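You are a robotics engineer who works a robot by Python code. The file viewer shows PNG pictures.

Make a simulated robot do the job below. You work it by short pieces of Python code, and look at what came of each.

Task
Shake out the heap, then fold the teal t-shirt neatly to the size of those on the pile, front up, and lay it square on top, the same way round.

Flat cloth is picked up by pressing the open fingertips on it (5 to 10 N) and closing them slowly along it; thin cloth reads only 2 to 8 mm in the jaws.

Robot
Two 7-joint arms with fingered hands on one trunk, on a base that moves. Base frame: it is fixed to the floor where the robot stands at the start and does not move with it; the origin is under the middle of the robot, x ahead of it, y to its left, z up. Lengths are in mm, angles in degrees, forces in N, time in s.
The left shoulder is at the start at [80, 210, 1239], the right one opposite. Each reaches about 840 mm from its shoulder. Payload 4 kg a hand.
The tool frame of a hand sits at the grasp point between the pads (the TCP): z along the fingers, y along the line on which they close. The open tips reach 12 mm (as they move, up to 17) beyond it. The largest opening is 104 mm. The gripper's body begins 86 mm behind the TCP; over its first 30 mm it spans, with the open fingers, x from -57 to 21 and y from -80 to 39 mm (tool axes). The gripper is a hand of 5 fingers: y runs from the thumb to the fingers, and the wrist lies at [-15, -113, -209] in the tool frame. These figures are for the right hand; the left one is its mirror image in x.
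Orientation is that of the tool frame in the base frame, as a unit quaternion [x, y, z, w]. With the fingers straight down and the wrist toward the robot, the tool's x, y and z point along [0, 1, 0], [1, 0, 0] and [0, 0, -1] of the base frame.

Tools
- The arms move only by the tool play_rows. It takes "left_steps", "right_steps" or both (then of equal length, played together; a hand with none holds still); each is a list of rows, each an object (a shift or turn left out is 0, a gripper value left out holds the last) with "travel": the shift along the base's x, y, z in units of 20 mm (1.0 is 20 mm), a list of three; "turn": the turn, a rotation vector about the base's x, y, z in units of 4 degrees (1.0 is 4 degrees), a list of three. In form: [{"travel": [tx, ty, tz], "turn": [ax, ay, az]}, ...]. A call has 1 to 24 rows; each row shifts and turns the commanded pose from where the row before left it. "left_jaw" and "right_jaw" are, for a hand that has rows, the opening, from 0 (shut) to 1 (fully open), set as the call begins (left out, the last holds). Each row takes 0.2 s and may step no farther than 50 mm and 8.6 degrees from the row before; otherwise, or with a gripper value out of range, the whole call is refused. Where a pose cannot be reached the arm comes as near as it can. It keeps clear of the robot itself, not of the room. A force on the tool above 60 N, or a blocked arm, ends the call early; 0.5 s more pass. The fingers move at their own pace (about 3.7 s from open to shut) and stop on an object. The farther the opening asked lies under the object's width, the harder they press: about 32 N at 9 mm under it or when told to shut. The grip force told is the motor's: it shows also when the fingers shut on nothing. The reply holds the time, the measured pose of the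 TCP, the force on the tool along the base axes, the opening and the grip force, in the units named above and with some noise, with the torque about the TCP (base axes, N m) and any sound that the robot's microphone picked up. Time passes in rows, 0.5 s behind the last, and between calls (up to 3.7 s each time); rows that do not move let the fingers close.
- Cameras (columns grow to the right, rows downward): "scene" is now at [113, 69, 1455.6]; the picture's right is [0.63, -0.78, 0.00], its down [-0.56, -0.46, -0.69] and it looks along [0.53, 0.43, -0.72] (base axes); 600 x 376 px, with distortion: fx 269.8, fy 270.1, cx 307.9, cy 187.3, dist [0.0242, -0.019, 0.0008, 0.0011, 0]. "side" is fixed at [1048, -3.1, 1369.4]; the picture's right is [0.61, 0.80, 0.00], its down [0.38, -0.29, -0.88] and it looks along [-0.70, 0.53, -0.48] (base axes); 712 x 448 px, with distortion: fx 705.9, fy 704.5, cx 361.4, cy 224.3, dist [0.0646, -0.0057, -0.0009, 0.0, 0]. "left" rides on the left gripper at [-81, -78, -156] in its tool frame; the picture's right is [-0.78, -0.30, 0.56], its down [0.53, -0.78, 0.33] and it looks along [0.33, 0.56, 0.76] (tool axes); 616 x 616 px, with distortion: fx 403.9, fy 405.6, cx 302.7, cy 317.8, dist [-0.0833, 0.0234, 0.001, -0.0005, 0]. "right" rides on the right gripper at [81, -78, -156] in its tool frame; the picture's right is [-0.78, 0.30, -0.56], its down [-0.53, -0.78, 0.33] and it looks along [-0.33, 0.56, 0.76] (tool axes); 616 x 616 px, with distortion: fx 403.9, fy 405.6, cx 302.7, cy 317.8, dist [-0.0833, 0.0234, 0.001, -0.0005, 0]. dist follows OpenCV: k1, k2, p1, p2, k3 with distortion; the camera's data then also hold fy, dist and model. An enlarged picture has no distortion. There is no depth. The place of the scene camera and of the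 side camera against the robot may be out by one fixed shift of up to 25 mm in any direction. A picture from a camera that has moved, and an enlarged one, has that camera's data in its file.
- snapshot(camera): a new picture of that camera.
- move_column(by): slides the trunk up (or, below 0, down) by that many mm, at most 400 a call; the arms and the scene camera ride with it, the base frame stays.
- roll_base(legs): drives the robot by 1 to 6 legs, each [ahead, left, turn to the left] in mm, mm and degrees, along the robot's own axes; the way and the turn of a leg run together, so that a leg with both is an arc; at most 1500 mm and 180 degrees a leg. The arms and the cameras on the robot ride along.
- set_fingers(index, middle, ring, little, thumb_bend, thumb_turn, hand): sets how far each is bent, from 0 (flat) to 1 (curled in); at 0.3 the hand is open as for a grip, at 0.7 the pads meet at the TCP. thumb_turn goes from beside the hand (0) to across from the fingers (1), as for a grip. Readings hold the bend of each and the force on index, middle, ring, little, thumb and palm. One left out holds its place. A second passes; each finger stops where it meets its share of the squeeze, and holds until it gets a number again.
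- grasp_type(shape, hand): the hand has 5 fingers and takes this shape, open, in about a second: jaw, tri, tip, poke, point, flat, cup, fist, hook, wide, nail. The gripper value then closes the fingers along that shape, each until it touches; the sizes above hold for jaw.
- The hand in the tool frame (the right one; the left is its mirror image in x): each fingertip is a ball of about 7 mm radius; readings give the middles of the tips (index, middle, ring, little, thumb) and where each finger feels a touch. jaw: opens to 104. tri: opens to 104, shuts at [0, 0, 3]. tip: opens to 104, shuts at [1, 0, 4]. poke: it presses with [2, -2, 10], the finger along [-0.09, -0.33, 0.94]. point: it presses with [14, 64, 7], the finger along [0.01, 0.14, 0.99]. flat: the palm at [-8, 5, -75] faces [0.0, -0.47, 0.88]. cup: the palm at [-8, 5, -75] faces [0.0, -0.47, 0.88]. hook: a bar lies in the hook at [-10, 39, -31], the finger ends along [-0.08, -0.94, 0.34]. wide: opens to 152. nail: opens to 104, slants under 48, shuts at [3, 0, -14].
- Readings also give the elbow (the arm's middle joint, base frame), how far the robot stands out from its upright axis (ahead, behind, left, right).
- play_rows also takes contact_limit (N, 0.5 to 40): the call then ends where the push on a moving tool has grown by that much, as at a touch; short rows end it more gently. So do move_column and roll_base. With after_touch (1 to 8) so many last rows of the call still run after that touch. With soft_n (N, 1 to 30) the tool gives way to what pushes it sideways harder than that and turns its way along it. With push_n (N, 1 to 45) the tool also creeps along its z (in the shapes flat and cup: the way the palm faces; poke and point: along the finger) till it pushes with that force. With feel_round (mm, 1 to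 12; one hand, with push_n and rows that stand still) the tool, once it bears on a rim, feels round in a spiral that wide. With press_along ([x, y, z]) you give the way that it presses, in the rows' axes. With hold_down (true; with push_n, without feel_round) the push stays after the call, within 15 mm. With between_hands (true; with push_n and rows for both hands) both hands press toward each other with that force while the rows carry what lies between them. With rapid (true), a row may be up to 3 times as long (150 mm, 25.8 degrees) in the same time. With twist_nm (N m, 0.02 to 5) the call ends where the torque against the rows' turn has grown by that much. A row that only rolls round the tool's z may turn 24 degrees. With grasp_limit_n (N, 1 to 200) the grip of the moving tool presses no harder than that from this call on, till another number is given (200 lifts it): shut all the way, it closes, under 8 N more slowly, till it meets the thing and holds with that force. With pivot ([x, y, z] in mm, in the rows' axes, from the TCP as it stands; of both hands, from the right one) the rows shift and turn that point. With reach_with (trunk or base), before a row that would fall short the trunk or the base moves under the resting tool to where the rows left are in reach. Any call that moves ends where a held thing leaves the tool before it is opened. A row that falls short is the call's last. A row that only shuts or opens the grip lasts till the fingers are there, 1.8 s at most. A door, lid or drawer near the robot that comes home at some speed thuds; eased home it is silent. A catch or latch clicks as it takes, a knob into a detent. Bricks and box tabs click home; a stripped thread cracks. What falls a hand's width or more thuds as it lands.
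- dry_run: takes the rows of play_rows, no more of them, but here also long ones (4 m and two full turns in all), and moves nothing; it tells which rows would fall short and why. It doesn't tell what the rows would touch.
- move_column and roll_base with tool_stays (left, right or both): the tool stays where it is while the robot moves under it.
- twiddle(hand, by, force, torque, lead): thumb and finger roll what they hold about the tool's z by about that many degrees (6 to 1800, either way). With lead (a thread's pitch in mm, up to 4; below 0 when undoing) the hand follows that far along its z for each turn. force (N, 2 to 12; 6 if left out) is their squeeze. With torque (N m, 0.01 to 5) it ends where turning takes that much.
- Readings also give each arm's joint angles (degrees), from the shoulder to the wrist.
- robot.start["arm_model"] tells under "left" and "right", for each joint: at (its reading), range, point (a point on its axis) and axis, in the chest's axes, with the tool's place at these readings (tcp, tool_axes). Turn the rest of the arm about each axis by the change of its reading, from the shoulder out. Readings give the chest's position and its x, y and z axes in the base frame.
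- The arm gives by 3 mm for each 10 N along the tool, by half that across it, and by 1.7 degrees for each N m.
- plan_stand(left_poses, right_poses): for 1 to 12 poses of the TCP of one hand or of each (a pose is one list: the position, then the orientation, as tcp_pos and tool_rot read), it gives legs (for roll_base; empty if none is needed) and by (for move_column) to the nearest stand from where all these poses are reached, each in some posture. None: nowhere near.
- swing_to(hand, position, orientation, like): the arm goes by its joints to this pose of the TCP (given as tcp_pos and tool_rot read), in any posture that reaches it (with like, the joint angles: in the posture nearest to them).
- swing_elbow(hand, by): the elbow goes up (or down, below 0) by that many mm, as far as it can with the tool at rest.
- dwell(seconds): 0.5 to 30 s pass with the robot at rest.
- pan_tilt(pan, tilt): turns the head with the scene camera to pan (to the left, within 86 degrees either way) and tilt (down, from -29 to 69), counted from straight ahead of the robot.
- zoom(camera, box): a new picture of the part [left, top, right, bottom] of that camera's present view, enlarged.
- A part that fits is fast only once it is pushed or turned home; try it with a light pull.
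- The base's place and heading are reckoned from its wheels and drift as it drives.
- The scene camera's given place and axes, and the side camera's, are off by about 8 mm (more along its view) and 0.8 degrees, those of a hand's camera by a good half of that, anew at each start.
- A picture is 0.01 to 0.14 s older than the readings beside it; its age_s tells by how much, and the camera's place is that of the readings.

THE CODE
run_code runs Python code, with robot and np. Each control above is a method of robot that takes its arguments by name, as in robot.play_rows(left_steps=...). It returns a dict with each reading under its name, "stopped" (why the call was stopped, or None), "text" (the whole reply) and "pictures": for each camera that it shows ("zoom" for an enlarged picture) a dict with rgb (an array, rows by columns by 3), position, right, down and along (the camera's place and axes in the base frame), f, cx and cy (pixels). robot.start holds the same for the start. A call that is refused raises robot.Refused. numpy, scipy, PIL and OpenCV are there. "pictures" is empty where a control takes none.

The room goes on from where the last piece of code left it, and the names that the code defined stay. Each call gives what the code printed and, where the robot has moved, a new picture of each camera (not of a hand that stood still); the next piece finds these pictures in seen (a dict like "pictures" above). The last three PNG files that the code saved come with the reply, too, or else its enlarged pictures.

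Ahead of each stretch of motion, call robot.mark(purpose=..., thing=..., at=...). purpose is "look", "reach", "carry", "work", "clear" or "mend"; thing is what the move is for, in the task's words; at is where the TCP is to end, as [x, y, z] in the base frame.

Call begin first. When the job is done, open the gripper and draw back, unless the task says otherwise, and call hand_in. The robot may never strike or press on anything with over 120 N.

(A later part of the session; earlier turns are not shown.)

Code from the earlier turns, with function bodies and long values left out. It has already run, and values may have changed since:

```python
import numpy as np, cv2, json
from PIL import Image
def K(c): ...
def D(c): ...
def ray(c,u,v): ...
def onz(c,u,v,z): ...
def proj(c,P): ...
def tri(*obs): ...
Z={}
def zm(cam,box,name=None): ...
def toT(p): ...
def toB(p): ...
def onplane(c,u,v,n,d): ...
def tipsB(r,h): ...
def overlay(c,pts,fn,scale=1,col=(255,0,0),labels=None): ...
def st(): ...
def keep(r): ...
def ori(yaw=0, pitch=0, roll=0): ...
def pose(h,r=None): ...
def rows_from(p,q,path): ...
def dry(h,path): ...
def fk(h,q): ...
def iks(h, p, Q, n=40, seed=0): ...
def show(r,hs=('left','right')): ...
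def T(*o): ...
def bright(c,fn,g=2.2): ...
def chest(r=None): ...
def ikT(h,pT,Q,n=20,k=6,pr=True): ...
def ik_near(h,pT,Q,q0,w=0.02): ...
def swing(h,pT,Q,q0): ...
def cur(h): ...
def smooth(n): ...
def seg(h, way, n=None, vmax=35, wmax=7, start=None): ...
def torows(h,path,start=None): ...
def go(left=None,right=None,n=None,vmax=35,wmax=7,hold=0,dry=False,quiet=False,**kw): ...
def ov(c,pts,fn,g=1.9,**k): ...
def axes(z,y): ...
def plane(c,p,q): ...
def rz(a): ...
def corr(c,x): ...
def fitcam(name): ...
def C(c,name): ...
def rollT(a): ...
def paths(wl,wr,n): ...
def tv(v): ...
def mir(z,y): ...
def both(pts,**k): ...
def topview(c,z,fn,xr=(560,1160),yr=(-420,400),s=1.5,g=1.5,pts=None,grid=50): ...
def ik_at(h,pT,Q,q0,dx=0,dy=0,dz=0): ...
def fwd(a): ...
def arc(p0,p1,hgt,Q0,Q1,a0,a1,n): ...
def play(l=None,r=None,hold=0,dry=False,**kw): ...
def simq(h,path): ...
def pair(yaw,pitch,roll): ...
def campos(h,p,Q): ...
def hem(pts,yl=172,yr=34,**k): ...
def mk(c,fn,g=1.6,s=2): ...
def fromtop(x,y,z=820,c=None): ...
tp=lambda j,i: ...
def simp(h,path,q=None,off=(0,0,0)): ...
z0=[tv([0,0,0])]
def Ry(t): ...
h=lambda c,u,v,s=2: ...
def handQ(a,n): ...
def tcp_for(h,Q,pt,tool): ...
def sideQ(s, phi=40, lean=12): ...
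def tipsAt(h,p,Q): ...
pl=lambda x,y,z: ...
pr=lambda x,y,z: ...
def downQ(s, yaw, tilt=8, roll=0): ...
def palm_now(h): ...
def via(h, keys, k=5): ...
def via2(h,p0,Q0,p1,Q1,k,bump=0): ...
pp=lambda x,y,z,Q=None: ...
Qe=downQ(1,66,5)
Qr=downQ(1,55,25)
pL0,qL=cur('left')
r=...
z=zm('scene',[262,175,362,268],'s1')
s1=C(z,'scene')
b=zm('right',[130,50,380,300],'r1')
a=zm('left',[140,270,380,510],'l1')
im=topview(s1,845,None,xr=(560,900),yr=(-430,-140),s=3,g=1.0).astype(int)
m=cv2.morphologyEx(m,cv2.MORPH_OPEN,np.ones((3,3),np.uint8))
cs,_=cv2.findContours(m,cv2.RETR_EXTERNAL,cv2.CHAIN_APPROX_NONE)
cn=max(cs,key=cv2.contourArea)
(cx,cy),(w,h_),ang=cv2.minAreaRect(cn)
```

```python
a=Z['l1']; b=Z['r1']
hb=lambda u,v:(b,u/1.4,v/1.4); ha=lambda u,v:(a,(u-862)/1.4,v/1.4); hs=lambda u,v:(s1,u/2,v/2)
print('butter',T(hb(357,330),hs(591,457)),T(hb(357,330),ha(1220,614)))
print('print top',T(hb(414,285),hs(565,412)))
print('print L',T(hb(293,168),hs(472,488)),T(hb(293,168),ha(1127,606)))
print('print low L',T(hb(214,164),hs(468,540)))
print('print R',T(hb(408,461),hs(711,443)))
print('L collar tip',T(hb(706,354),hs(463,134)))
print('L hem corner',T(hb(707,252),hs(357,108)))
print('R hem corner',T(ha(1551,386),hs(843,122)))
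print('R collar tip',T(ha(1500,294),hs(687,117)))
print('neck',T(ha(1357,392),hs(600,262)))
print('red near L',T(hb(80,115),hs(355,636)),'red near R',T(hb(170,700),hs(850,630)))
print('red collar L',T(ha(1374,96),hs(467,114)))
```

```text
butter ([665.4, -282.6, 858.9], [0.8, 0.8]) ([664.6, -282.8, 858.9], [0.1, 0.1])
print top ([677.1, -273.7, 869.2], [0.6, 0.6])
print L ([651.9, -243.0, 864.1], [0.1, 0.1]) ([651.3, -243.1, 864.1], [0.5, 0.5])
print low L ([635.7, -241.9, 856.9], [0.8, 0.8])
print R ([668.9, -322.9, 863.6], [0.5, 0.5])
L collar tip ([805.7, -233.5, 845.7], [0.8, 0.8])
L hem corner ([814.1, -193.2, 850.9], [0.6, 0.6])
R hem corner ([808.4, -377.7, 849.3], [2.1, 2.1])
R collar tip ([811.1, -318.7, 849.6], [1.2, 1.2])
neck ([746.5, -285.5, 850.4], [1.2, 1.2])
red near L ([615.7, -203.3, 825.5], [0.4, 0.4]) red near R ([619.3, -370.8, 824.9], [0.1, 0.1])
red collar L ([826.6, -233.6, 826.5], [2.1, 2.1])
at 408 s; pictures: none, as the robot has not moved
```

```python
robot.mark(purpose='clear',thing='teal t-shirt',at=toB(cur('right')[0]+[0,0,100]).tolist())
r=keep(robot.move_column(by=100))
r=keep(robot.grasp_type(shape='jaw',hand='left')); r=keep(robot.grasp_type(shape='jaw',hand='right')); show(st())
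z=zm('scene',[250,185,375,290],'s1'); Image.fromarray(mk(z,'',1.6,2)).save('a.png')
topview(C(z,'scene'),845,'c.png',xr=(560,900),yr=(-430,-140),s=3,g=1.5,grid=25)
```

```text
t 411.3 stopped None
  left T [ 690.   -90.6 1140.6] F [-0.6, -4.0, -3.1] w 99.1 gf 0.0 ff [0.0, 0.0, 0.0, 0.0, 0.0, 0.0] q [107.0, 37.0, -107.0, 100.0, 89.0, -47.0, 67.0] elbT [ 237.  101. 1213.]
  right T [ 632.  -499.1 1026.5] F [1.6, 0.7, 1.0] w 99.9 gf 0.0 ff [0.0, 0.0, 0.0, 0.0, 0.0, 0.0] q [58.0, 91.0, -144.0, 98.0, 3.0, 6.0, 69.0] elbT [ 458. -750. 1471.]
at 411 s; pictures: scene, right, left, side, a.png, c.png
```

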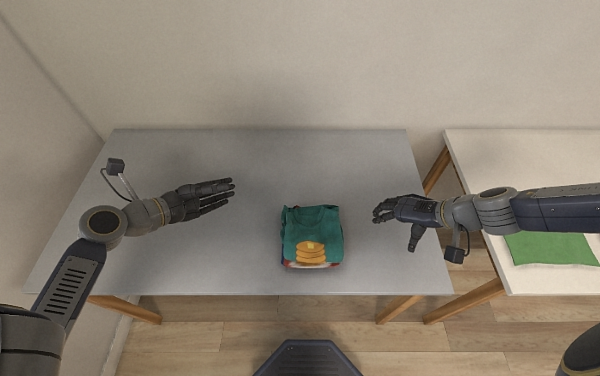

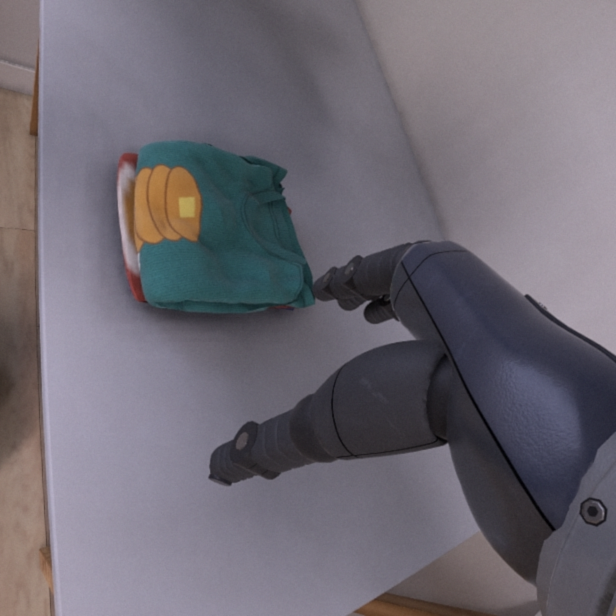

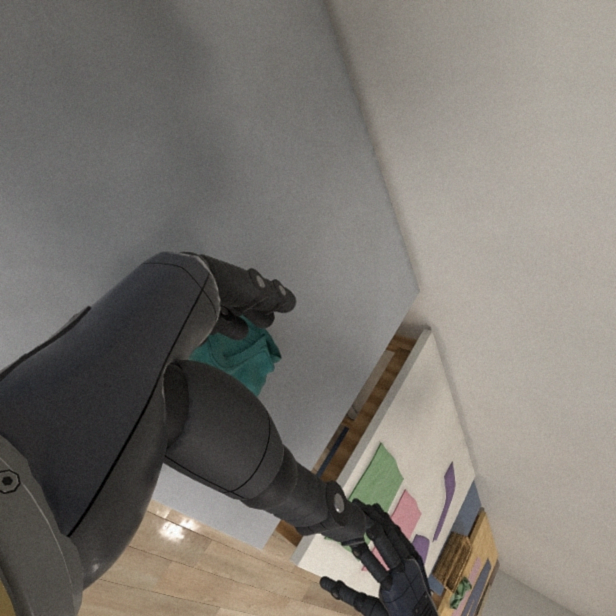

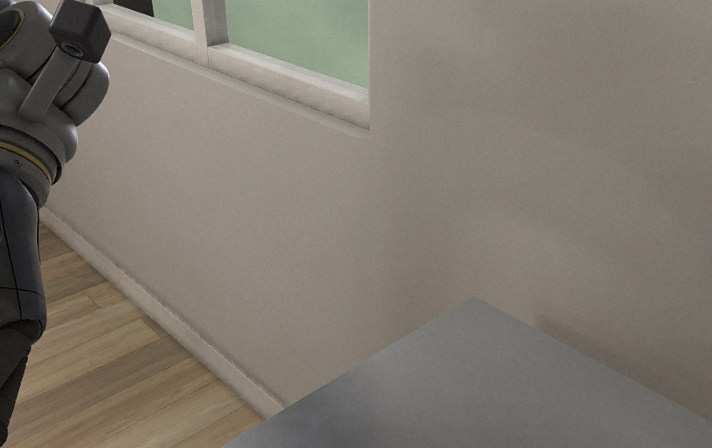

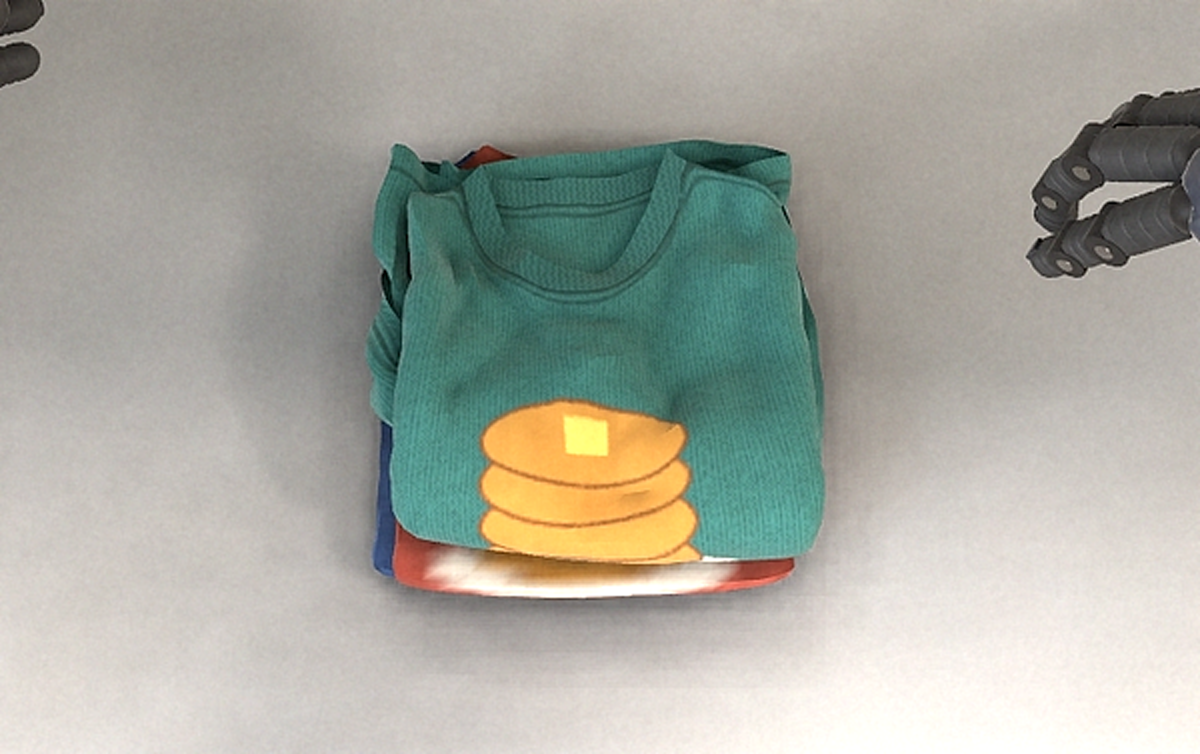

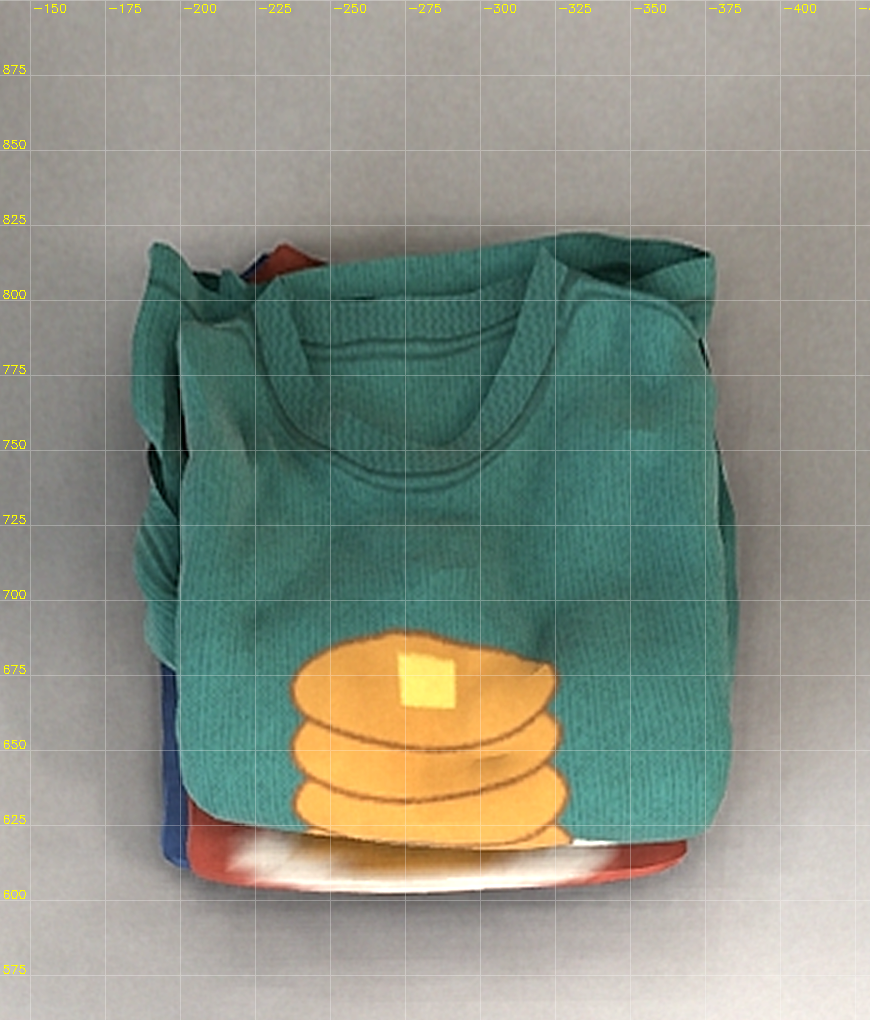

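Request:
hand_in()

```text
Handed in.
```

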